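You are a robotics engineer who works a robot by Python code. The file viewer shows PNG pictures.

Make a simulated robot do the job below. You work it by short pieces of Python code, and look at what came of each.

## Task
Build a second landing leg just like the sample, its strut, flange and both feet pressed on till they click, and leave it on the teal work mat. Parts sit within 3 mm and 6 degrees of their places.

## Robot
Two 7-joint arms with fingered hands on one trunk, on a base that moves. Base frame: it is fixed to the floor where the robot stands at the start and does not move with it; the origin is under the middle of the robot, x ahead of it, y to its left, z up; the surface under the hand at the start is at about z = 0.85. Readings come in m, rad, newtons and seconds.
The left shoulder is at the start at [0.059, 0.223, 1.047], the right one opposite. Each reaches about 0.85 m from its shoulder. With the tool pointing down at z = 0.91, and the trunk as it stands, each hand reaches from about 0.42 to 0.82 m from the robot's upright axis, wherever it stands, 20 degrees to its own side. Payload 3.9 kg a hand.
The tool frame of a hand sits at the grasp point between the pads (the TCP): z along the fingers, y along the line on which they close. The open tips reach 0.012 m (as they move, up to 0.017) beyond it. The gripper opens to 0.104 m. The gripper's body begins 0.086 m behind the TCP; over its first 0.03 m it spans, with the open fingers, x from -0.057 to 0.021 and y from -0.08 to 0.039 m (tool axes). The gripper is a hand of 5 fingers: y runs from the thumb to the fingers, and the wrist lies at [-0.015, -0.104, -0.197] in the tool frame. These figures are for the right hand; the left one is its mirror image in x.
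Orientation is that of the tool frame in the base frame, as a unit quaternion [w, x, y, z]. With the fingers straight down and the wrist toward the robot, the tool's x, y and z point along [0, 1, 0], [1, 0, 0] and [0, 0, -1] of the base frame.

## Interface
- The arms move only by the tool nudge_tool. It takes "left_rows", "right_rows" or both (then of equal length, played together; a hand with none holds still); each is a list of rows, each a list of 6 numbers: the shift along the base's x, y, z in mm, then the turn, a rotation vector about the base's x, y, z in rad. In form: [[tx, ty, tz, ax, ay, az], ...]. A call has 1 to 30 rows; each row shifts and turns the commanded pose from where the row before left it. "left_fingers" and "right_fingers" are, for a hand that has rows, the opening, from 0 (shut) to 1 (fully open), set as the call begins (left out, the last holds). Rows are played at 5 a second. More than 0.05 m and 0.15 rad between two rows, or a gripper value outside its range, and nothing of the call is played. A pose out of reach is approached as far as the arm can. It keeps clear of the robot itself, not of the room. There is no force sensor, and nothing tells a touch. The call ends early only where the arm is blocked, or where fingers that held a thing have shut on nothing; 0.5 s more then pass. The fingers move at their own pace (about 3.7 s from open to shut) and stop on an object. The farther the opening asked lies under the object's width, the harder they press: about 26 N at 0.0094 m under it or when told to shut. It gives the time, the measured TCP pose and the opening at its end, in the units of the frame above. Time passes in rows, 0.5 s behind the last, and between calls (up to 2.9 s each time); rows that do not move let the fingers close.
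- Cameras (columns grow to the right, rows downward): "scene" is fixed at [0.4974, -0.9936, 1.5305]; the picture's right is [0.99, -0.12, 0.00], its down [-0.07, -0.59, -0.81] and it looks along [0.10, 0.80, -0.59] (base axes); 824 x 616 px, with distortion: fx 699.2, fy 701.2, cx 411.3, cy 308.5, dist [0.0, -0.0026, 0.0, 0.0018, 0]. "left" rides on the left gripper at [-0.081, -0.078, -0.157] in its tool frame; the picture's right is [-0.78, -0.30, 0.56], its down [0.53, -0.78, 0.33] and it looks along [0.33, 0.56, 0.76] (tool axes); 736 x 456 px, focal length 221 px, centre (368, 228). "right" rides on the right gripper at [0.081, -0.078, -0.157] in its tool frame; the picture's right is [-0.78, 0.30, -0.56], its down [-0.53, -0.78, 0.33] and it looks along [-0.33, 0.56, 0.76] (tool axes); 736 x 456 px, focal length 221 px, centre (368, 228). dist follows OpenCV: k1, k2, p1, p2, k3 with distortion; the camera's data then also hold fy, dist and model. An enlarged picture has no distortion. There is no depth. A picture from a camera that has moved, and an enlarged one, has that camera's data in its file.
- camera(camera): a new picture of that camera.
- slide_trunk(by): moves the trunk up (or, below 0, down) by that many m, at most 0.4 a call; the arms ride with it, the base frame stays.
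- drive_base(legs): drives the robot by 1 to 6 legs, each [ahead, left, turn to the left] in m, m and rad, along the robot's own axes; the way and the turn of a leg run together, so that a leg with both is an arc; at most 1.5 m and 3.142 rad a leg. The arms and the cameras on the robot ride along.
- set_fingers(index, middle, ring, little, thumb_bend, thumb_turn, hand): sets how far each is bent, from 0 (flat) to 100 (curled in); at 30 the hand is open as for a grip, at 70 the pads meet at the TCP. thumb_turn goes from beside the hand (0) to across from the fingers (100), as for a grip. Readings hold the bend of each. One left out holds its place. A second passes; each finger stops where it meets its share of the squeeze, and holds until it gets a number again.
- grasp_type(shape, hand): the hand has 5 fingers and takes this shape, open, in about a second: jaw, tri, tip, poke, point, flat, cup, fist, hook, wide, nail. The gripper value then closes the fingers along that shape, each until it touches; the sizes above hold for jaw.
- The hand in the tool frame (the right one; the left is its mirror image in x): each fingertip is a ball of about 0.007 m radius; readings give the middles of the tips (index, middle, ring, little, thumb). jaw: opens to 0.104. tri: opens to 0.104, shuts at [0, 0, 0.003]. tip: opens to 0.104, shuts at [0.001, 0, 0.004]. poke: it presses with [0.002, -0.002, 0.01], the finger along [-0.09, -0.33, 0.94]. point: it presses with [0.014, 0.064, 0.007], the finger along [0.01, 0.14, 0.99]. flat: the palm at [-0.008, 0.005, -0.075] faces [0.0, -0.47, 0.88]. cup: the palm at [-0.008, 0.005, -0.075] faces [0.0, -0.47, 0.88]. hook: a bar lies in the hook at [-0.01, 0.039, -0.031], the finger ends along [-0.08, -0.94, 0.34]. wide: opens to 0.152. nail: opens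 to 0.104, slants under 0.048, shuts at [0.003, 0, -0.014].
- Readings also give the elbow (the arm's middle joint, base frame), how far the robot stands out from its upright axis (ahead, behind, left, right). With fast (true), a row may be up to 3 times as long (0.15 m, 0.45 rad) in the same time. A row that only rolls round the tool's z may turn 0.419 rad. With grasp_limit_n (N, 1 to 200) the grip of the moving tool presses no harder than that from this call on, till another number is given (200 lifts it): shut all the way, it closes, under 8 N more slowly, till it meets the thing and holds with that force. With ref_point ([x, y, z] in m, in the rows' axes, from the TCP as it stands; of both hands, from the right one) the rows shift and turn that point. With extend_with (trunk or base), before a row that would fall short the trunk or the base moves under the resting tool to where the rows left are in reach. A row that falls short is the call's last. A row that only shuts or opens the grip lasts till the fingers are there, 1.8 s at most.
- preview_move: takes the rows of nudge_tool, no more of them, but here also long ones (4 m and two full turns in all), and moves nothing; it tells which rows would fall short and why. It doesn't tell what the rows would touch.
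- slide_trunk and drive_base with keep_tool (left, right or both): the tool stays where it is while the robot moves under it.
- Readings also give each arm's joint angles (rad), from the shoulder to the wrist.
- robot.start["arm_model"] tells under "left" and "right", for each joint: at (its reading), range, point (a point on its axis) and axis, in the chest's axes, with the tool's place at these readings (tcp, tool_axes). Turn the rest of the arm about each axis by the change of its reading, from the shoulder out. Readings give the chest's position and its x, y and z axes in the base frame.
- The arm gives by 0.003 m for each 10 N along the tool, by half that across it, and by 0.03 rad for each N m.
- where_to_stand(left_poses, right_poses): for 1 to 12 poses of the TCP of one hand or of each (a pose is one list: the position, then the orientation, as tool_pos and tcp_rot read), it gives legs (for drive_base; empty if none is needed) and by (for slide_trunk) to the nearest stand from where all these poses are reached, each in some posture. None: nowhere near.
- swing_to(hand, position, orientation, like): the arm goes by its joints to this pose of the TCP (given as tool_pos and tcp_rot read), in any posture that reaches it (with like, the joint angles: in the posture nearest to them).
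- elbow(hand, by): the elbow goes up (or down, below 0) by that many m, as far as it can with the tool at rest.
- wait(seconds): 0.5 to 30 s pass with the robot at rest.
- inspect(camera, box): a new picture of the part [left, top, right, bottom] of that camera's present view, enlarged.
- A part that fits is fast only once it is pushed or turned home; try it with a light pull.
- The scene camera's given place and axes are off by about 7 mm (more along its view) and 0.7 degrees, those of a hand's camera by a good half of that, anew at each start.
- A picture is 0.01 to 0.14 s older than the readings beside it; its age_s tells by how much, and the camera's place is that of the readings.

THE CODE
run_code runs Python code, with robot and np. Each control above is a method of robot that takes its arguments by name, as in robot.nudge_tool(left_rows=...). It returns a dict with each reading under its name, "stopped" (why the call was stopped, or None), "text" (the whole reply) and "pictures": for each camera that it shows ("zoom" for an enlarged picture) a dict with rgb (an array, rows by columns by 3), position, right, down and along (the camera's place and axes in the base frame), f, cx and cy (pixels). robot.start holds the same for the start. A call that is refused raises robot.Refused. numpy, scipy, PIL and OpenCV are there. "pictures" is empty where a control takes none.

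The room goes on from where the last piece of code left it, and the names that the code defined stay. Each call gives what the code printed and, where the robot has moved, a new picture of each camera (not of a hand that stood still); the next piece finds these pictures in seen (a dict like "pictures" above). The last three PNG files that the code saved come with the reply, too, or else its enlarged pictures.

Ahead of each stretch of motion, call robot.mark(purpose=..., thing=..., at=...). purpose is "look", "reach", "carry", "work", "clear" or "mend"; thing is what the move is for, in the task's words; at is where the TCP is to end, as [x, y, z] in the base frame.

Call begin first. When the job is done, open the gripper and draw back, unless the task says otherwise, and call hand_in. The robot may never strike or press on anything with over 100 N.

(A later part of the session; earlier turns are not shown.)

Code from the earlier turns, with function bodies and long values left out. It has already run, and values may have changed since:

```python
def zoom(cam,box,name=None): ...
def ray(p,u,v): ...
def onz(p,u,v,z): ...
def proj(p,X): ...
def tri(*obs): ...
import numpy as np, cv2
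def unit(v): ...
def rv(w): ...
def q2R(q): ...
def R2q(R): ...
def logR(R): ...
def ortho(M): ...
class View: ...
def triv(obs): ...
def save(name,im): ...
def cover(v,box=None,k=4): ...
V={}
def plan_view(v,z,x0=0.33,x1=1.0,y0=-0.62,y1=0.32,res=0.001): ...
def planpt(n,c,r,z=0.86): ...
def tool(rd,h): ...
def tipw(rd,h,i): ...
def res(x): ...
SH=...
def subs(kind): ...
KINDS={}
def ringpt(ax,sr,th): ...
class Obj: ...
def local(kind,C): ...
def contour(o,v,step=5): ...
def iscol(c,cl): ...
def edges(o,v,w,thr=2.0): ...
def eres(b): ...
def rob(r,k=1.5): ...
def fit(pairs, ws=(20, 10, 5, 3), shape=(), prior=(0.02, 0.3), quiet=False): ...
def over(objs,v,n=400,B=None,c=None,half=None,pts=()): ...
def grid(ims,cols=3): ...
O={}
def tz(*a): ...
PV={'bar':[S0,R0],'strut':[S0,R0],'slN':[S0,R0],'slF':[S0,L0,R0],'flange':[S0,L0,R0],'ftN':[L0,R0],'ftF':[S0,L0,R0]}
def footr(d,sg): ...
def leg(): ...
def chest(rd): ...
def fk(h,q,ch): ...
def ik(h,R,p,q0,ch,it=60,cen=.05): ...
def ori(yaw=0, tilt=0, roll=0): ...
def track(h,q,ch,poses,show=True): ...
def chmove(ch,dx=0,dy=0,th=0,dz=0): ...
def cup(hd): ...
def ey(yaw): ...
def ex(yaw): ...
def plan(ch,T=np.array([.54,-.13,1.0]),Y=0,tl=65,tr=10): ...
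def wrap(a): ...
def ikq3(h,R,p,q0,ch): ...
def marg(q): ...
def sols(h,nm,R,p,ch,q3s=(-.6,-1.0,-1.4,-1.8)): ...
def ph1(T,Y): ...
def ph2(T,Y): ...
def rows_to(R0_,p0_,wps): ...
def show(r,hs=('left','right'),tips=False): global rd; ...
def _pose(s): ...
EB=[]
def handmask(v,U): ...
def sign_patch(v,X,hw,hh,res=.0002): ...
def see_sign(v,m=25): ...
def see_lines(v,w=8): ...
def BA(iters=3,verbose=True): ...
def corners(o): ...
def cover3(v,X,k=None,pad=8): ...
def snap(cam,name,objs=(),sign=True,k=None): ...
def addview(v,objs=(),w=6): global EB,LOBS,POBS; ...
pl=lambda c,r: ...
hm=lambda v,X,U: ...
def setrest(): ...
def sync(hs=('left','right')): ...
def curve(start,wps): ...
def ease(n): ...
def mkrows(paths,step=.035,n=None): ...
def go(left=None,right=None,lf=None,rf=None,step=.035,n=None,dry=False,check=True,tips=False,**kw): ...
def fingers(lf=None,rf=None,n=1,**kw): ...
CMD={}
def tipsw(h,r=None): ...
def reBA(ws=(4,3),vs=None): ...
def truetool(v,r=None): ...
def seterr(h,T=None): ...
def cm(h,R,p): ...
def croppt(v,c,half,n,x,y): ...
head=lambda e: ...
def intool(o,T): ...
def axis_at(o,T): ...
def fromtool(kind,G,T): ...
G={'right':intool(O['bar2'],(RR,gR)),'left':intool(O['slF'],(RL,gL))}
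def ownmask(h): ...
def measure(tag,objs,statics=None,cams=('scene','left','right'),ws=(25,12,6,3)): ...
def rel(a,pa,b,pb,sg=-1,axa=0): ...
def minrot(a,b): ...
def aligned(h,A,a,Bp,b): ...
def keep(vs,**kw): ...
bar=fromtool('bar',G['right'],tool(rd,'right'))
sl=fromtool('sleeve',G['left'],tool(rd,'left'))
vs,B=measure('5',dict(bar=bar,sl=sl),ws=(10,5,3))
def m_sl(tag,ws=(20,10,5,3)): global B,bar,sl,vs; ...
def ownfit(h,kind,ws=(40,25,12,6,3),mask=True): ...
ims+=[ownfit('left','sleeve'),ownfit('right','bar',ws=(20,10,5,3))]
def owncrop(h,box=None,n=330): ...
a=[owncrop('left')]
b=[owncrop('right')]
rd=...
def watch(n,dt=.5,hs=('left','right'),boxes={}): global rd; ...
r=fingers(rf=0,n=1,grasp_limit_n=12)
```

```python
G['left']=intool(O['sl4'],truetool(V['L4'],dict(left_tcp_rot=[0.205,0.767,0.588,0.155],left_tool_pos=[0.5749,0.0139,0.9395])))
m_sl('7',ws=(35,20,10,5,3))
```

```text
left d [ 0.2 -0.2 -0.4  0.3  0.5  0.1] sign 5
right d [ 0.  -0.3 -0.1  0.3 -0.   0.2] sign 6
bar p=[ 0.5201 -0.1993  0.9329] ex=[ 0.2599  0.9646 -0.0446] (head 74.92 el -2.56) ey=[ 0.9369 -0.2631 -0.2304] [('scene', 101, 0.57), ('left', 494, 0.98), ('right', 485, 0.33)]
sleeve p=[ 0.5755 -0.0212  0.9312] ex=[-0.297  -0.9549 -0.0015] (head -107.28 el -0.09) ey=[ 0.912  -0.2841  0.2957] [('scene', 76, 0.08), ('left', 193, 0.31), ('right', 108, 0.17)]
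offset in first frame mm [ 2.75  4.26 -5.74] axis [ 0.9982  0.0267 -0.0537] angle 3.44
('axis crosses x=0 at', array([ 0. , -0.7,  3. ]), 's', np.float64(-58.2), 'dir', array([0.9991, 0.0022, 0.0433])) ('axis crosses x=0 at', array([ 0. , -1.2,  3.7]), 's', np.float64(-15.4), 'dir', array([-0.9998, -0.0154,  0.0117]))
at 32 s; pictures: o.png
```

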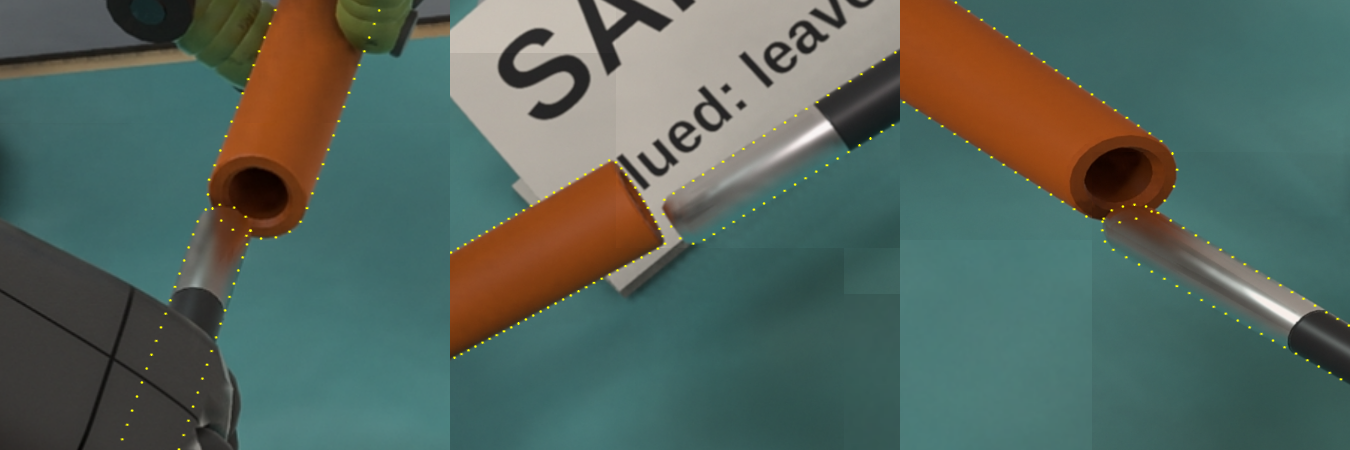

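```python
_subs=subs
def subs(kind):
    if kind=='bar':
        S=SH;c=.0015;rs=.005
        a=_subs('bar')
        return [(0,[(-S['Le'],S['rr']),(-S['Lt'],S['rr'])],'any'),(0,[(S['Lt'],S['rr']),(S['Le'],S['rr'])],'any'),a[2],a[3],
          (0,[(-S['Lb'],rs-c),(-S['Lb']+c,rs),(-S['Le'],rs)],'any'),(0,[(S['Le'],rs),(S['Lb']-c,rs),(S['Lb'],rs-c)],'any')]
    if kind=='tee': return _subs('bar')[2:]
    return _subs(kind)
fit([(O[k],PV[k]) for k in('bar','bar2','bar7')],ws=(4,3),shape=['Lb','rr','Lt','Rt','Rs','Ls'])
EB[:]=[b for b in EB if b['o'].kind!='bar' and b['o'] is not O['sl6']];del PV['sl6']
for k in PV:
    if O[k].kind=='bar': EB+= [b for v in PV[k] for b in [edges(O[k],v,3)] if b]
BA();rel(bar,[SH['Lb'],0,0],sl,[SH['Lsl'],0,0]);keep(vs,left=sl,right=bar)
e=bar.R[:,0]
tg=aligned('left',sl.w([SH['Lsl'],0,0]),sl.R[:,0],bar.w([SH['Lb']+.0018,0,0]),-e)
r=go(left=[tg],n=2)
m_sl('8')
```

```text
bar p=[ 0.434  -0.191   0.8623] ex=[-0.0333  0.9994  0.0004] (head 91.91 el 0.02) ey=[ 0.9976  0.0333 -0.0607] [('scene', 311, 0.38), ('right', 587, 0.46), ('right', 627, 0.29)]
bar p=[ 0.501  -0.2529  0.8623] ex=[-0.3153  0.949   0.0006] (head 108.38 el 0.03) ey=[ 0.9471  0.3148 -0.063 ] [('scene', 343, 0.41), ('right', 341, 0.25), ('right', 617, 0.28)]
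bar p=[ 0.5201 -0.1993  0.9329] ex=[ 0.2599  0.9646 -0.0442] (head 74.92 el -2.54) ey=[ 0.9373 -0.263  -0.2287] [('scene', 90, 0.38), ('left', 591, 0.39), ('right', 603, 0.24)]
{'Lb': 140.08, 'rr': 4.84, 'Lt': 22.01, 'Rt': 12.02, 'Rs': 10.51, 'Ls': 35.81}
cost 280.3 n 709 zt [0.8499] [0.0003] off {0: array([-0.0008, -0.0001,  0.0004]), 1: array([0., 0., 0.])}
scene [ -3.6584   5.745   -7.467  -13.051   -1.3526  16.4447] [0.9 0.6 0.6 0.5 0.7 0.7]
left [-1.3162 -2.4584  1.2743 -3.2448 -1.2811 -2.7089] [0.3 0.3 0.3 0.8 0.8 0.7]
right [ 2.0452  4.9623 -0.1914  3.2426  6.1707  5.5379] [0.3 0.3 0.3 0.7 0.8 0.6]
offset in first frame mm [ 2.96  4.22 -5.76] axis [ 0.9982  0.0263 -0.0544] angle 3.47
t 33.1 stopped None base [0.0621, -0.0468, -0.294] chest [0.0438, -0.0423, 1.1978]
left [0.5712, -0.0037, 0.9265] [0.225, 0.762, 0.593, 0.131] w 0.0138 tri [67.0, 67.0, 100.0, 100.0, 65.0, 100.0] q [0.744, 0.967, -1.187, 2.262, -0.136, -1.237, 1.47] elbow [0.3522, 0.3643, 1.0507]
left joints allow a turn about the tool's z of : [1.222, -1.571]
    left meas-cmd mm [-1.1  0.6 -0.1] deg [-0.22  0.06 -0.36]
left d [-0.  -0.1  0.2 -0.2 -0.1  0.4] sign 5
right d [ 0.1 -0.2 -0.1  0.5  0.1  0.1] sign 6
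bar p=[ 0.52   -0.1992  0.9329] ex=[ 0.26    0.9646 -0.045 ] (head 74.92 el -2.58) ey=[ 0.9373 -0.2633 -0.2283] [('scene', 88, 0.32), ('left', 595, 0.38), ('right', 596, 0.25)]
sleeve p=[ 0.5685 -0.021   0.9249] ex=[-0.269  -0.962   0.0464] (head -105.62 el 2.66) ey=[ 0.6702 -0.1524  0.7263] [('scene', 70, 0.15), ('left', 192, 0.34), ('right', 104, 0.33)]
offset in first frame mm [ 1.64 -0.04 -0.31] axis [ 1.      0.0094 -0.0008] angle 0.54
('axis crosses x=0 at', array([ 0. , -0.7,  3. ]), 's', np.float64(-58.3), 'dir', array([0.999 , 0.0025, 0.0435])) ('axis crosses x=0 at', array([0. , 0.4, 3. ]), 's', np.float64(-17.3), 'dir', array([-0.9998, -0.0159,  0.0146]))
at 33 s; pictures: scene, left, o.png
```

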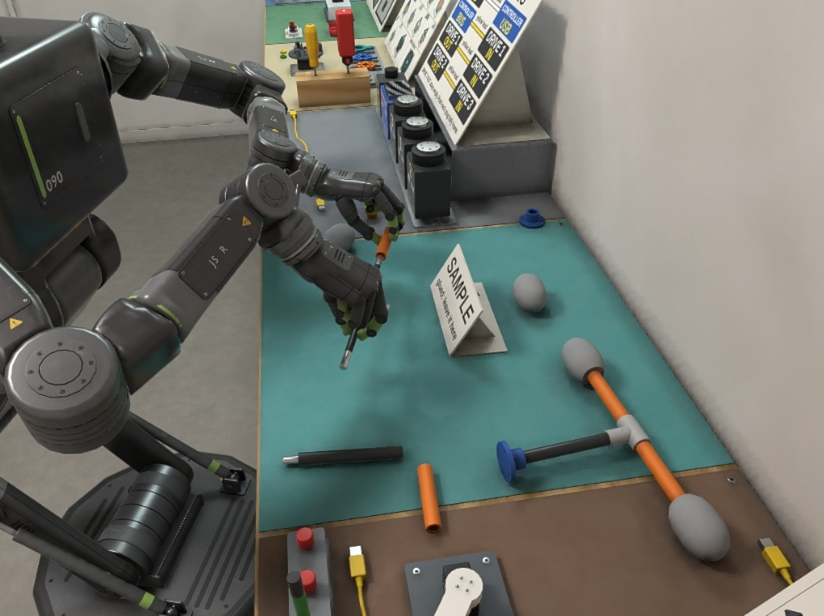

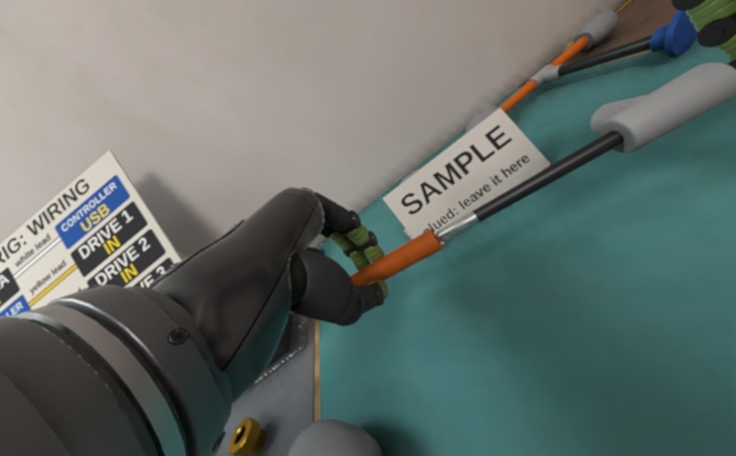

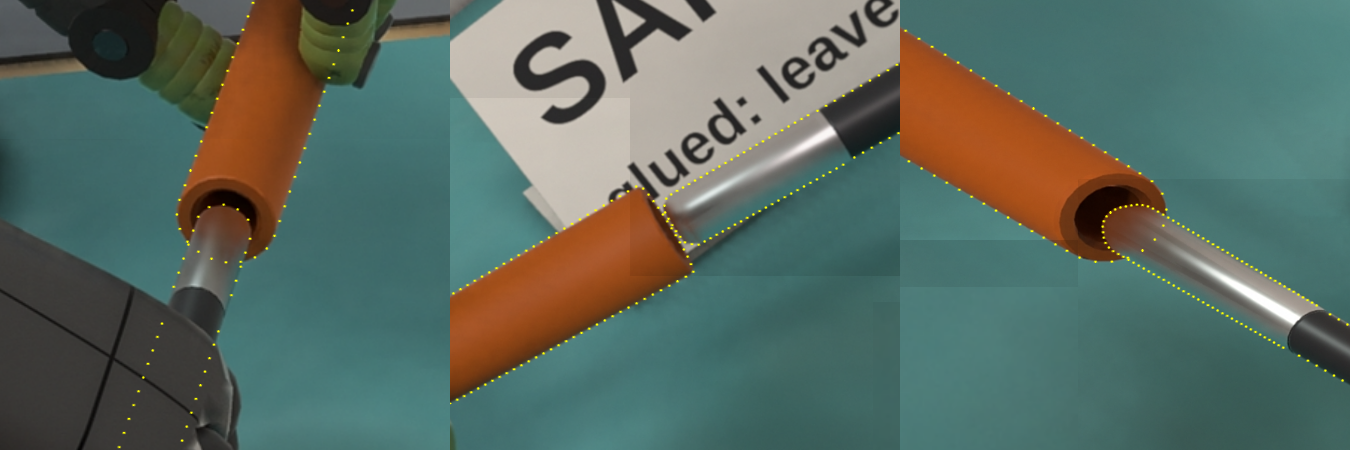

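```python
e=bar.R[:,0]
tg=aligned('left',sl.w([SH['Lsl'],0,0]),sl.R[:,0],bar.w([SH['Lb']-.025,0,0]),-e)
robot.mark(purpose='work',thing='slide the orange sleeve onto the crossbar',at=(tg[1]-e*.092).tolist())
r=go(left=[tg],n=6,tips=True);print(rd['right_fingertips'])
save('o.png',robot.camera(camera='right')['pictures']['right']['rgb'])
```

```text
t 34.9 stopped None base [0.0621, -0.0468, -0.294] chest [0.0439, -0.0424, 1.1978]
left [0.5646, -0.029, 0.9276] [0.223, 0.757, 0.599, 0.133] w 0.0145 tri [66.0, 66.0, 100.0, 100.0, 65.0, 100.0] q [0.749, 0.864, -1.192, 2.255, -0.155, -1.337, 1.442] elbow [0.3626, 0.3408, 1.0328]
   tips [[-0.0091, 0.0132, 0.003], [0.0083, 0.0132, 0.0032], [0.0248, -0.0037, -0.0661], [0.0369, -0.0052, -0.0708], [-0.0005, -0.0154, 0.0017]]
left joints allow a turn about the tool's z of : [1.396, -1.396]
    left meas-cmd mm [-0.2  0.9  0. ] deg [-0.21  0.1   0.06]
[[0.0081, 0.0089, 0.0026], [-0.0089, 0.0092, 0.0042], [-0.0249, -0.0035, -0.0664], [-0.0379, -0.0049, -0.071], [0.0001, -0.0107, 0.003]]
at 35 s; pictures: scene, left, o.png
```

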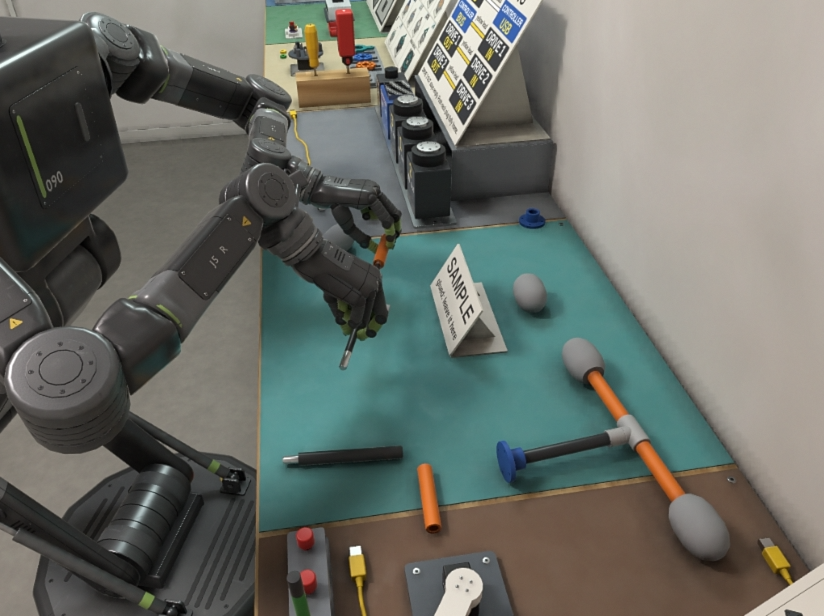

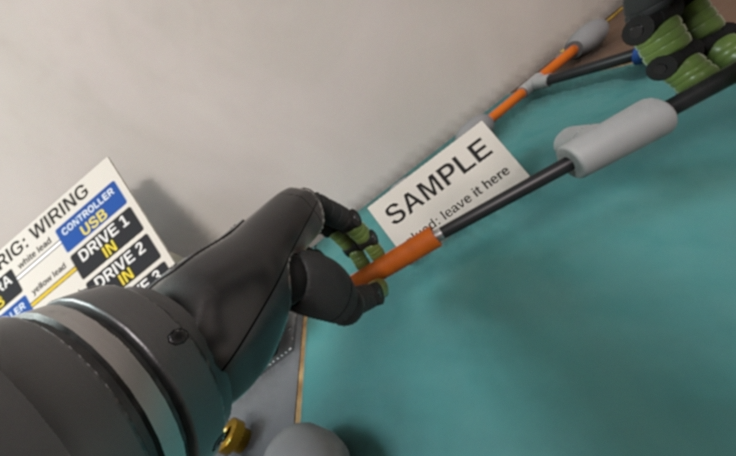

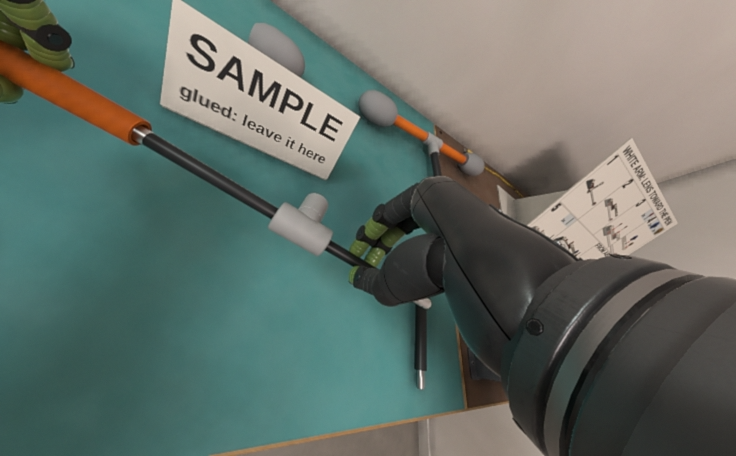

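```python
R_,p_=CMD['left']
r=go(left=[(R_,p_-e*.0925)],step=.015,tips=True);print(rd['right_fingertips'])
save('o.png',robot.camera(camera='right')['pictures']['right']['rgb'])
ch=chest(rd)
for T_,Y_ in [(np.array([.52,-.12,.895]),-15),(np.array([.52,-.15,.895]),-15)]:
    sols('right','hold',ori(Y_,-4),T_-.058*ey(Y_),ch,(-1.2,-1.4));sols('left','tee',ori(Y_,38),T_,ch,(-1.2,-1.4));sols('left','ft',ori(Y_,30),T_+.14*ey(Y_),ch,(-1.2,-1.4))
sols('left','ftN',ori(-35,12),O['ftN'].w([.034,0,0]),ch,(-1.2,-1.4))
```

```text
t 36.9 stopped None base [0.0621, -0.0468, -0.294] chest [0.0438, -0.0435, 1.1986]
left [0.5401, -0.1199, 0.9325] [0.222, 0.757, 0.599, 0.134] w 0.0147 tri [66.0, 67.0, 100.0, 100.0, 65.0, 100.0] q [0.808, 0.546, -1.265, 2.154, -0.22, -1.546, 1.391] elbow [0.3919, 0.2425, 0.9978]
   tips [[-0.0091, 0.0132, 0.003], [0.0086, 0.0134, 0.0032], [0.0248, -0.0037, -0.0661], [0.0369, -0.0052, -0.0708], [0.0013, -0.0153, 0.0029]]
left joints allow a turn about the tool's z of : [1.745, -1.222]
    left meas-cmd mm [-0.6 -0.8  0.8] deg [-0.06  0.08  0.1 ]
[[0.0081, 0.0089, 0.0026], [-0.0089, 0.0092, 0.0042], [-0.0249, -0.0035, -0.0664], [-0.0379, -0.0049, -0.071], [0.0001, -0.0107, 0.003]]
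r hold     | 1.0 0.3 -1.2 1.8 0.5 -1.7 1.2 m0.34/0.20 e0.25,1.02 | 1.2 0.3 -1.4 1.8 0.6 -1.6 1.4 m0.43/0.34 e0.27,1.07
l tee      | 0.5 0.5 -1.2 2.1 -0.6 -1.4 1.3 m0.42/0.33 e0.33,0.94 | 0.7 0.5 -1.4 2.1 -0.5 -1.5 1.5 m0.42/0.26 e0.37,0.97
l ft       | 0.6 1.0 -1.2 2.3 -0.3 -1.2 1.5 m0.26/-0.02 e0.33,1.04 | 0.8 1.0 -1.4 2.3 -0.3 -1.3 1.6 m0.26/-0.02 e0.35,1.06
r hold     | 1.0 0.4 -1.2 1.8 0.5 -1.6 1.2 m0.38/0.24 e0.24,1.03 | 1.2 0.4 -1.4 1.8 0.6 -1.5 1.3 m0.48/0.37 e0.26,1.08
l tee      | 0.5 0.4 -1.2 2.0 -0.6 -1.4 1.3 m0.50/0.35 e0.33,0.93 | 0.7 0.4 -1.4 2.0 -0.5 -1.5 1.4 m0.48/0.26 e0.37,0.97
l ft       | 0.6 0.9 -1.2 2.2 -0.3 -1.3 1.4 m0.29/-0.02 e0.35,1.02 | 0.8 0.9 -1.4 2.2 -0.2 -1.3 1.5 m0.29/-0.03 e0.37,1.05
l ftN      | 0.6 1.4 -1.2 2.3 0.3 -0.7 1.1 m0.18/-0.01 e0.29,1.14 | 0.8 1.4 -1.4 2.3 0.2 -0.7 1.2 m0.18/-0.04 e0.29,1.15
at 37 s; pictures: scene, left, o.png
```

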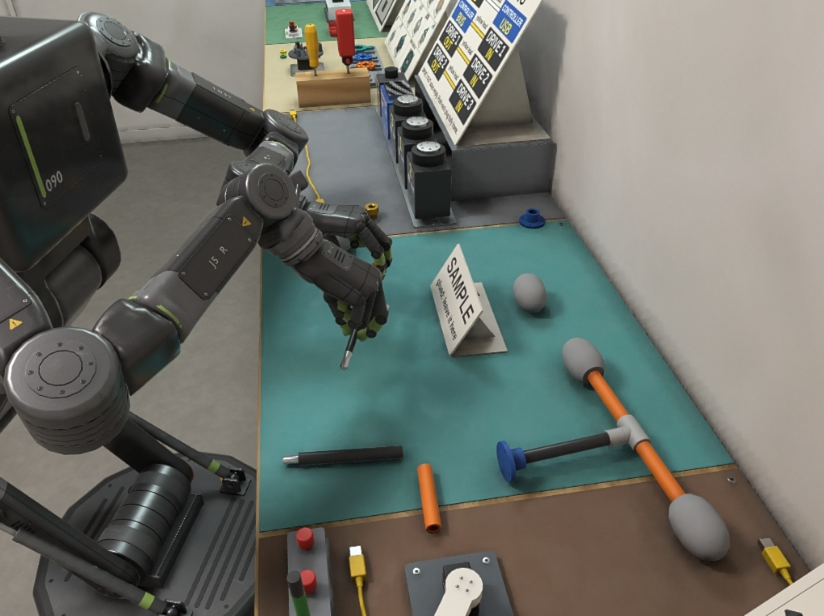

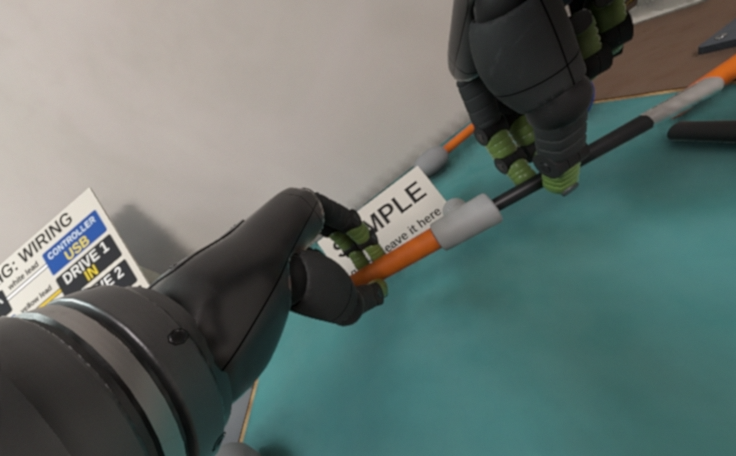

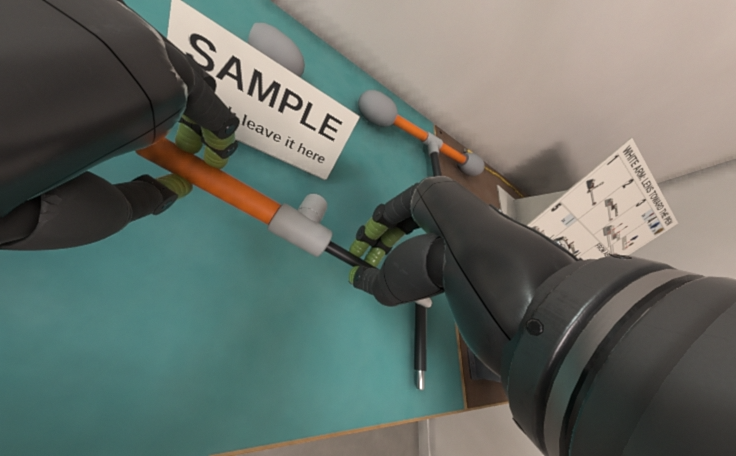

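```python
_mk=mkrows;HOLD=[0]
def mkrows(paths,step=.035,n=None):
    P=_mk(paths,step,n);return {h:[CMD[h]]*HOLD[0]+w for h,w in P.items()}
_go=go
def go(*a,hold=0,**k):
    HOLD[0]=hold
    try: return _go(*a,**k)
    finally: HOLD[0]=0
RL=ori(head(-O['ftN'].R[:,0])+90,12);gL=O['ftN'].w([.033,0,0])-RL[:,2]*.003;print(gL,O['ftN'])
robot.mark(purpose='reach',thing='near foot',at=gL.tolist())
R_,p_=CMD['left']
r=go(left=[(R_,p_+e*.06-R_[:,2]*.018),(ori(-28,18),[.52,.04,.945]),(RL,gL+[0,0,.04])],lf=.68,hold=4,step=.032,tips=True)
save('o.png',robot.camera(camera='right')['pictures']['right']['rgb'])
```

```text
[0.4919 0.0867 0.877 ] foot p=[0.4735 0.0593 0.8744] ex=[ 0.5734  0.8193 -0.0089] (head 55.01 el -0.51) ey=[-0.7636  0.5383  0.3566]
t 41.9 stopped None base [0.0621, -0.0468, -0.294] chest [0.0447, -0.0422, 1.1977]
left [0.4911, 0.0865, 0.9171] [0.095, 0.881, 0.461, 0.048] w 0.0713 tri [43.0, 43.0, 95.0, 96.0, 42.0, 99.0] q [0.754, 1.463, -1.173, 2.424, 0.429, -0.768, 1.072] elbow [0.2805, 0.457, 1.1637]
   tips [[-0.009, 0.0418, 0.004], [0.0084, 0.0416, 0.0039], [0.025, -0.0071, -0.0552], [0.0371, -0.008, -0.061], [0.0002, -0.0429, 0.0033]]
left joints allow a turn about the tool's z of : [0.349, -1.222]
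    left meas-cmd mm [-0.8 -0.2  0.1] deg [-0.27 -0.08  0.21]
at 42 s; pictures: scene, left, o.png
```

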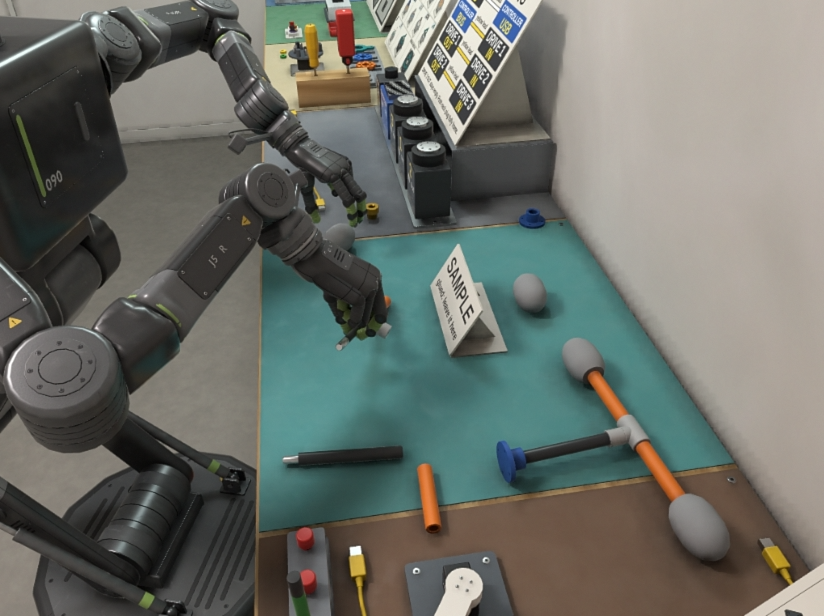

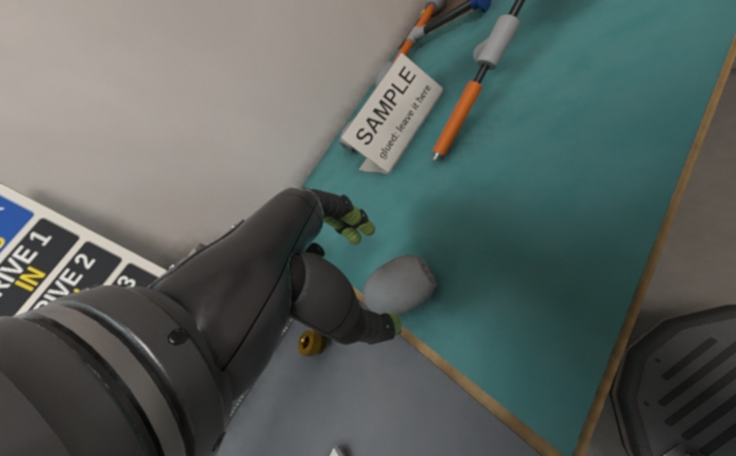

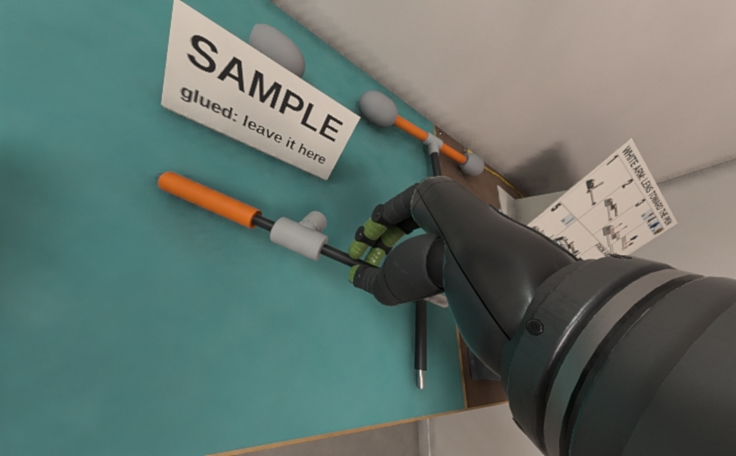

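```python
def half():
    S=SH;a=subs('bar');return a+[(0,[(S['dsl']-S['Lsl'],S['Rsl']),(S['dsl']+S['Lsl'],S['Rsl'])],'orange')]
KINDS['half']=half
SAMPLE={k:SH[k] for k in('dF','dF2','dS','dFl','dsl','dsl2')}
_leg=leg()
KINDS['sample']=lambda:_leg;O['sample'].kind='sample'
Rr,pr_=tool(rd,'right');piv=pr_+Rr[:,2]*.003
D=rv(Rr[:,1]*np.radians(-24));bar=fromtool('bar',G['right'],tool(rd,'right'))
D=rv(Rr[:,1]*np.radians(-21.5));bar.R=D@bar.R;bar.p=piv+D@(bar.p-piv);print(bar,bar.w([.14,0,0]))
bar.mask=lambda v,X,U:(X[:,0]<.04)&(handmask(v,U) if v.cam=='right' else (X[:,0]<-.11) if v.cam=='scene' else X[:,0]>-.045)
sl=Obj('sleeve',bar.w([.087,0,0]),-bar.R[:,0])
O['ftN'].mask=lambda v,X,U:(X[:,0]<.05) if getattr(v,'name','')=='L9' else np.ones(len(X),bool)
vs,B=measure('9',dict(bar=bar,sl=sl),dict(left=['ftN']),cams=('left','right'),ws=(45,30,15,8,3))
print(axis_at(bar,truetool(vs[1])),axis_at(O['ftN'],truetool(vs[0])));rel(bar,[0,0,0],sl,[0,0,0]);print(bar.w([.14,0,0]),O['ftN'])
cover(vs[1],(330,200,450,320),6)
save('o.png',grid([over([bar,sl],v,400) for v in vs]+[over(O['ftN'],vs[0],400),over([],vs[1],400,c=pr_,half=.04,pts=tipsw('right'))],4));print(rd['right_fingertips'])
```

```text
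bar p=[ 0.5188 -0.2039  0.9137] ex=[ 0.2375  0.8815 -0.4081] (head 74.92 el -24.09) ey=[ 0.9159 -0.3432 -0.2083] [ 0.5521 -0.0805  0.8566]
left d [-0.3  1.1 -0.3 -1.5 -0.7 -0.1] sign 6
right d [ 0.1  0.3 -0.5  0.2  0.  -1. ] sign 6
bar p=[ 0.5217 -0.2048  0.9107] ex=[ 0.2917  0.8677 -0.4025] (head 71.42 el -23.74) ey=[ 0.8252 -0.4411 -0.3528] [('left', 228, 0.33), ('right', 285, 0.44)]
sleeve p=[ 0.547  -0.1301  0.8755] ex=[-0.2905 -0.8719  0.3941] (head -108.43 el 23.21) ey=[ 0.9209 -0.3667 -0.1324] [('left', 224, 0.38), ('right', 247, 0.21)]
('axis crosses x=0 at', array([ 0. , -0.6,  6.7]), 's', np.float64(-58.3), 'dir', array([0.9144, 0.0593, 0.4005])) ('axis crosses x=0 at', array([ 0. , -6.6, 42.6]), 's', np.float64(33.8), 'dir', array([1.    , 0.0027, 0.0095]))
offset in first frame mm [86.36  0.4   0.35] axis [ 1.     -0.0058 -0.0075] angle 0.55
[ 0.5625 -0.0833  0.8543] foot p=[0.4734 0.0587 0.8742] ex=[ 0.5731  0.8194 -0.0111] (head 55.03 el -0.64) ey=[-0.759   0.5359  0.3697]
[[0.0096, 0.0081, 0.0031], [-0.0089, 0.0092, 0.0042], [-0.0249, -0.0035, -0.0664], [-0.0379, -0.0049, -0.071], [0.0005, -0.01, 0.0029]]
at 42 s; pictures: o.png
```

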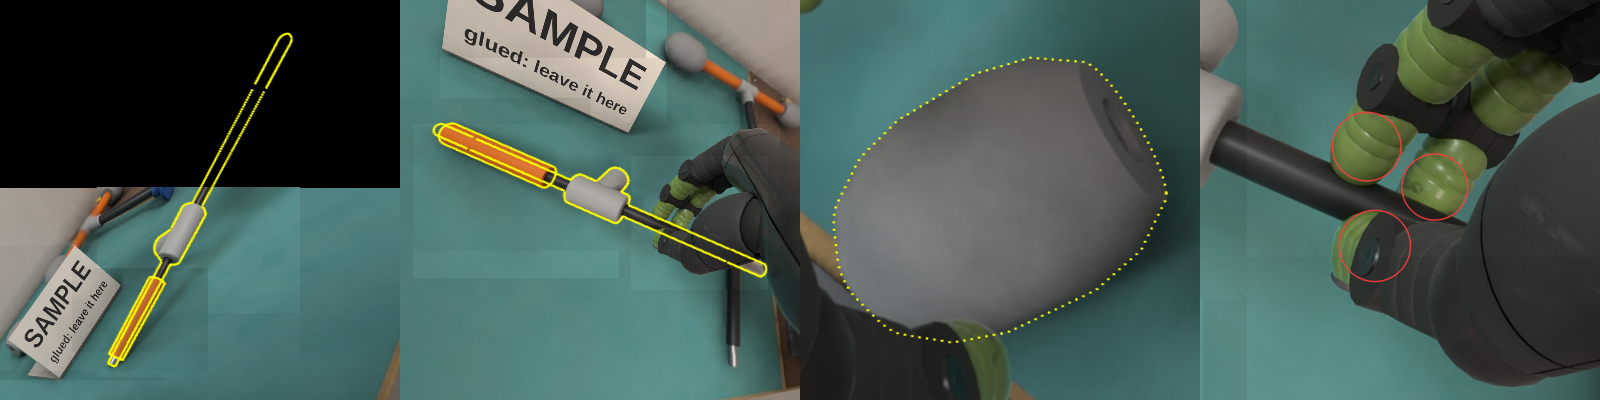

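```python
keep(vs,right=bar);seterr('right',truetool(vs[1]));seterr('left',truetool(vs[0]))
def toolfor(h,o): 
    R=o.R@G[h][0].T;return R,o.p-R@G[h][1]
hd=head(bar.R[:,0]);e=ex(hd);tip=bar.w([.14,0,0])
bt=Obj('bar',np.r_[(tip-.14*e)[:2],.8625],e,ex(hd-90)*np.cos(.08)-np.array([0,0,np.sin(.08)]))
tR=toolfor('right',bt);print(tR,[tR[1]+tR[0]@np.array(t) for t in rd['right_fingertips']])
gL=O['ftN'].w([.033,0,0])-RL[:,2]*.003
robot.mark(purpose='mend',thing='crossbar: lay it flat to grip it anew (left hand reaches the near foot)',at=tR[1].tolist())
r=go(left=[cm('left',RL,gL)],right=[cm('right',*tR)],step=.025,tips=True)
```

```text
err right [0.3 0.6 2.8] [-0.1   0.11  0.1 ]
err left [-1.1  1.3 -0.1] [-0.21 -0.07  0.29]
(array([[ 0.1159,  0.9108,  0.3961],
       [ 0.9257, -0.2437,  0.2894],
       [ 0.3601,  0.3331, -0.8714]]), array([ 0.4973, -0.2733,  0.8685])) [array([ 0.507 , -0.2655,  0.872 ]), array([ 0.5063, -0.2825,  0.8647]), array([ 0.4649, -0.3147,  0.9163]), array([ 0.4603, -0.3277,  0.9151]), array([ 0.4894, -0.2695,  0.8629])]
t 44.5 stopped None base [0.0621, -0.0468, -0.294] chest [0.0421, -0.0418, 1.1982]
left [0.4911, 0.0838, 0.8774] [0.09, 0.883, 0.458, 0.049] w 0.0713 tri [43.0, 43.0, 95.0, 96.0, 42.0, 99.0] q [0.674, 1.398, -1.21, 2.351, 0.286, -0.735, 1.122] elbow [0.2856, 0.4509, 1.1414]
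   tips [[-0.009, 0.0418, 0.004], [0.0084, 0.0416, 0.0039], [0.025, -0.0071, -0.0552], [0.0371, -0.008, -0.061], [0.0002, -0.0429, 0.0033]]
right [0.4965, -0.2737, 0.8665] [0.016, 0.746, 0.614, 0.255] w 0.0044 tri [70.0, 69.0, 100.0, 100.0, 69.0, 100.0] q [0.717, 0.81, -1.201, 2.025, 0.044, -0.836, 1.515] elbow [0.1028, -0.5305, 1.0165]
   tips [[0.0096, 0.0081, 0.0031], [-0.0089, 0.0092, 0.0042], [-0.0249, -0.0035, -0.0664], [-0.0379, -0.0049, -0.071], [0.0005, -0.01, 0.0029]]
left joints allow a turn about the tool's z of : [0.349, -1.92]
right joints allow a turn about the tool's z of : [2.094, -5.76]
    left meas-cmd mm [-1.8 -1.   0.5] deg [ 0.12 -0.01  0.13]
    right meas-cmd mm [-0.4  0.2  0.8] deg [-0.06 -0.17  0.05]
at 45 s; pictures: scene, right, left
```

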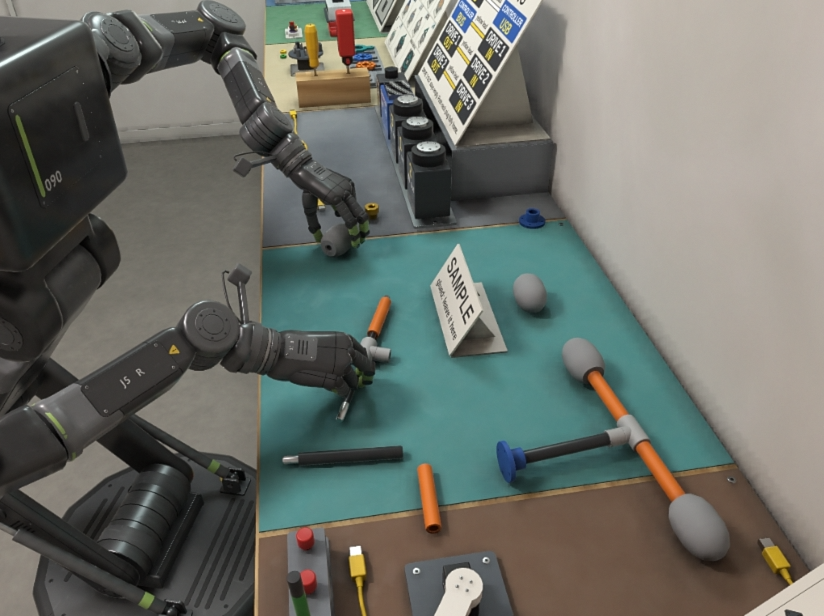

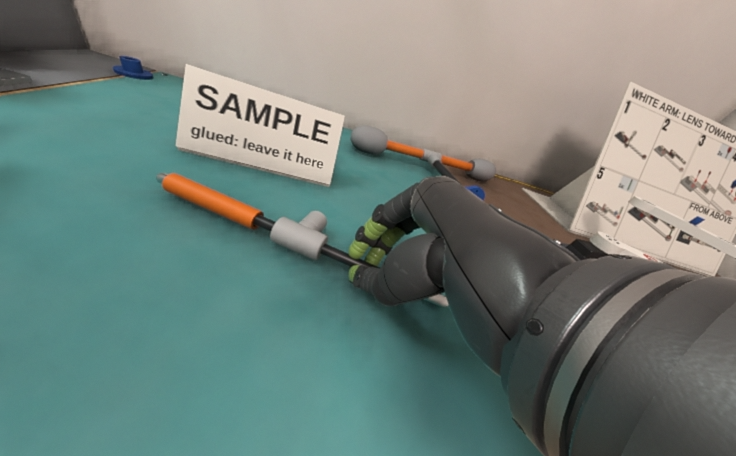

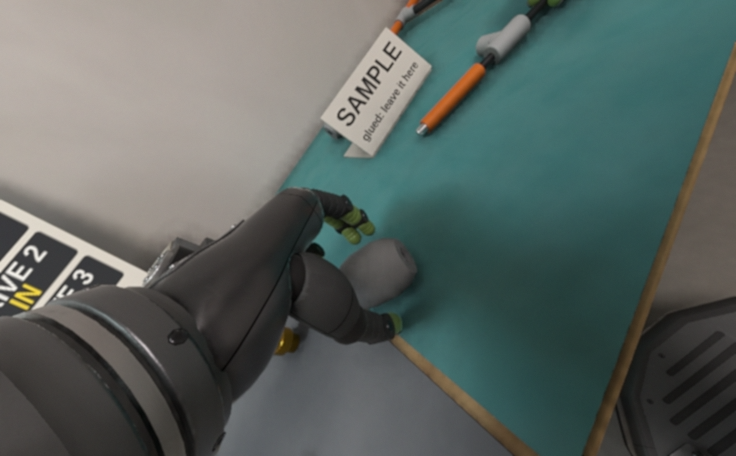

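```python
seterr('right')
RR=ori(hd-90,13);gR=bt.w([-.056,0,0])-[0,0,.0005]-RR[:,2]*.003
robot.mark(purpose='mend',thing='crossbar: new grip (left hand grips the near foot)',at=gR.tolist())
r=go(left=[CMD['left']],right=[cm('right',RR,gR)],lf=0,rf=.17,hold=3,step=.035,grasp_limit_n=14,tips=True)
bar=Obj('bar',bt.p,bt.R[:,0],bt.R[:,1]);bar.mask=lambda v,X,U:((X[:,0]<.04)|(X[:,0]>.134))&(handmask(v,U) if v.cam=='right' else (X[:,0]<-.11) if v.cam=='scene' else X[:,0]>-.04)
sl=Obj('sleeve',bar.w([.0865,0,0]),-bar.R[:,0])
vs,B=measure('10',dict(bar=bar,sl=sl),ws=(25,15,8,3))
print(axis_at(bar,truetool(vs[2])));rel(bar,[0,0,0],sl,[0,0,0])
save('o.png',grid([over([bar,sl],v,400) for v in vs],3))
```

```text
err right [-0.4  0.2  0.8] [-0.06 -0.17  0.05]
t 48.1 stopped None base [0.0621, -0.0468, -0.294] chest [0.0422, -0.0415, 1.1983]
left [0.4912, 0.084, 0.8774] [0.09, 0.883, 0.458, 0.049] w 0.0413 tri [55.0, 55.0, 100.0, 100.0, 55.0, 100.0] q [0.674, 1.398, -1.21, 2.351, 0.284, -0.735, 1.122] elbow [0.2856, 0.4509, 1.1414]
   tips [[-0.0092, 0.0262, 0.0038], [0.0086, 0.0262, 0.004], [0.0254, -0.0052, -0.0652], [0.0374, -0.0057, -0.0704], [-0.0002, -0.0309, 0.003]]
right [0.5011, -0.2693, 0.8661] [0.091, 0.807, 0.58, 0.067] w 0.0181 tri [63.0, 63.0, 95.0, 96.0, 62.0, 100.0] q [0.874, 0.564, -1.281, 1.984, 0.127, -1.457, 1.328] elbow [0.1802, -0.4835, 1.0149]
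   tips [[0.0094, 0.0156, 0.0038], [-0.0094, 0.0161, 0.0042], [-0.0246, -0.0069, -0.055], [-0.0355, -0.0092, -0.0626], [-0.0005, -0.0172, 0.0031]]
left joints allow a turn about the tool's z of : [0.349, -1.92]
right joints allow a turn about the tool's z of : [1.222, -4.189]
    left meas-cmd mm [-1.7 -0.8  0.5] deg [ 0.12 -0.01  0.13]
    right meas-cmd mm [ 1.2 -0.3  2. ] deg [ 0.09 -0.19  0.06]
left d [-0.3  0.1  0.5 -0.5 -0.6 -0.6] sign 6
right d [ 0.9 -0.8  0.2  1.2  1.3  0.6] sign 3
bar p=[ 0.5176 -0.217   0.8629] ex=[ 0.3192  0.9472 -0.0291] (head 71.37 el -1.67) ey=[ 0.9443 -0.3206 -0.0747] [('scene', 17, 1.11), ('left', 213, 0.54), ('right', 355, 0.53)]
sleeve p=[ 0.545  -0.1369  0.8597] ex=[-0.321  -0.9467  0.0261] (head -108.73 el 1.49) ey=[ 0.8925 -0.3116 -0.3261] [('scene', 101, 0.32), ('left', 199, 0.48), ('right', 249, 0.43)]
('axis crosses x=0 at', array([ 0. , -2.6,  2.2]), 's', np.float64(-55.2), 'dir', array([ 0.9995, -0.0065,  0.0308]))
offset in first frame mm [84.76  0.34  0.69] axis [ 1.      0.0016 -0.0032] angle 0.21
at 48 s; pictures: scene, right, left, o.png
```

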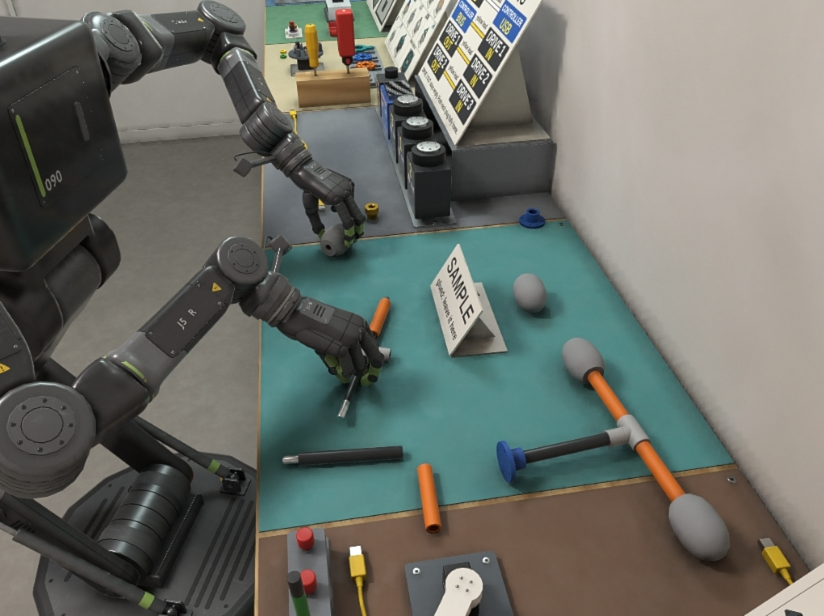

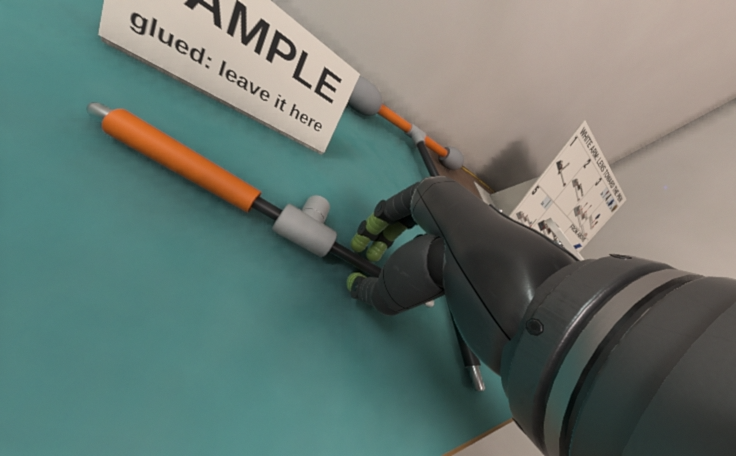

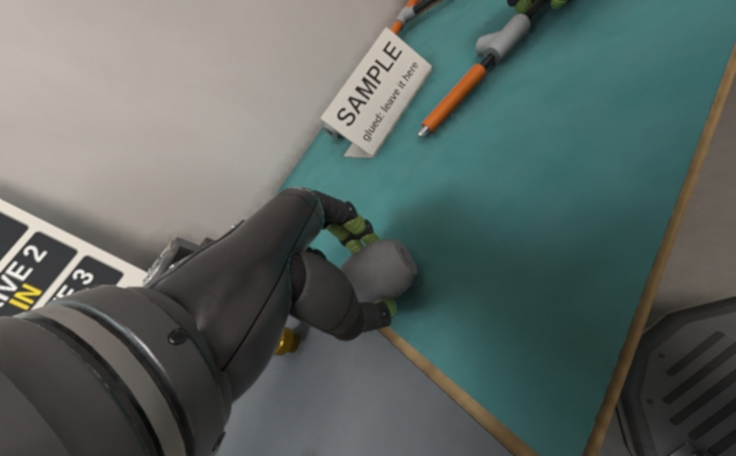

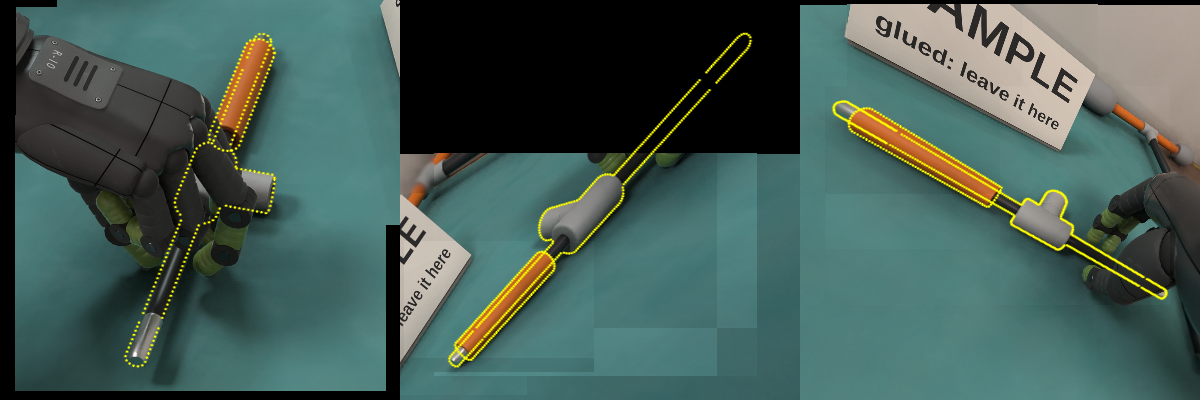

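```python
seterr('right',truetool(vs[2]))
e=bar.R[:,0];RR=minrot(RR[:,0],e)@RR;gR=bar.w([-.0555,0,0])-RR[:,2]*.003
r=go(right=[cm('right',RR,gR)],rf=0,n=2,grasp_limit_n=18,check=False,tips=True)
r=fingers(rf=0,n=2)
G['right']=intool(bar,(RR,gR));G['left']=intool(O['ftN'],tool(rd,'left'))
def barmask(v,X,U): return ((X[:,0]<.04)|(X[:,0]>.132))&(handmask(v,U) if v.cam=='right' else (np.abs(X[:,0])>.11) if v.cam=='scene' else X[:,0]>-.04)
def ownfit(h,kind,ws=(40,25,12,6,3),mask=None):
    T_=tool(rd,h);o=fromtool(kind,G[h],T_);o.mask=mask
    v=snap(h,'tmp',[o],sign=False,k=3);del V['tmp']
    B=fit([(o,[v])],ws=ws,quiet=True,prior=(.005,.2));print(h,axis_at(o,T_),[(len(b['E']),round(float(np.median(np.abs(eres(b)))),2)) for b in B],o);G[h]=intool(o,T_)
    return over(o,v,400)
save('o.png',grid([ownfit('right','bar',(20,10,5,3),barmask),ownfit('left','foot',(20,10,5,3),lambda v,X,U:X[:,0]<.02)],2))
```

```text
err right [ 2.1 -1.   3.1] [ 0.04 -0.29  0.05]
t 49.0 stopped None base [0.0621, -0.0468, -0.294] chest [0.0423, -0.0414, 1.1982]
right [0.4966, -0.2697, 0.8654] [0.1, 0.805, 0.582, 0.051] w 0.0049 tri [68.0, 70.0, 95.0, 96.0, 67.0, 100.0] q [0.883, 0.548, -1.293, 1.983, 0.126, -1.492, 1.309] elbow [0.1851, -0.4822, 1.0121]
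   tips [[0.0092, 0.008, 0.0037], [-0.0084, 0.0081, 0.0039], [-0.0253, -0.0064, -0.0558], [-0.036, -0.0077, -0.0616], [-0.0013, -0.0126, 0.0029]]
right joints allow a turn about the tool's z of : [1.222, -4.189]
    right meas-cmd mm [-0.6 -1.4  1. ] deg [-0.16  0.04  0.18]
t 49.8 stopped None base [0.0621, -0.0468, -0.294] chest [0.0424, -0.0414, 1.1982]
right [0.4966, -0.2697, 0.8649] [0.099, 0.805, 0.582, 0.052] w 0.0035 tri [69.0, 70.0, 100.0, 100.0, 67.0, 100.0] q [0.881, 0.548, -1.293, 1.983, 0.124, -1.492, 1.312] elbow [0.1825, -0.4833, 1.0119]
   tips [[0.0092, 0.008, 0.0037], [-0.0086, 0.0066, 0.0036], [-0.0253, -0.0067, -0.0631], [-0.0355, -0.0072, -0.068], [0.0008, -0.0105, 0.003]]
right joints allow a turn about the tool's z of : [1.222, -4.189]
right ('axis crosses x=0 at', array([ 0. , -1.6,  2.7]), 's', np.float64(-57.0), 'dir', array([ 0.9986,  0.0501, -0.0161])) [(360, 0.26)] bar p=[ 0.5161 -0.2163  0.8616] ex=[ 0.3594  0.9332 -0.0048] (head 68.93 el -0.27) ey=[ 0.9315 -0.3591 -0.0579]
left ('axis crosses x=0 at', array([ 0. , -2. ,  3.5]), 's', np.float64(30.8), 'dir', array([ 0.9999, -0.012 ,  0.0016])) [(76, 0.26)] foot p=[0.4729 0.0595 0.8734] ex=[0.5663 0.8242 0.0001] (head 55.51 el 0.01) ey=[-0.7631  0.5242  0.378 ]
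at 50 s; pictures: scene, right, o.png
```

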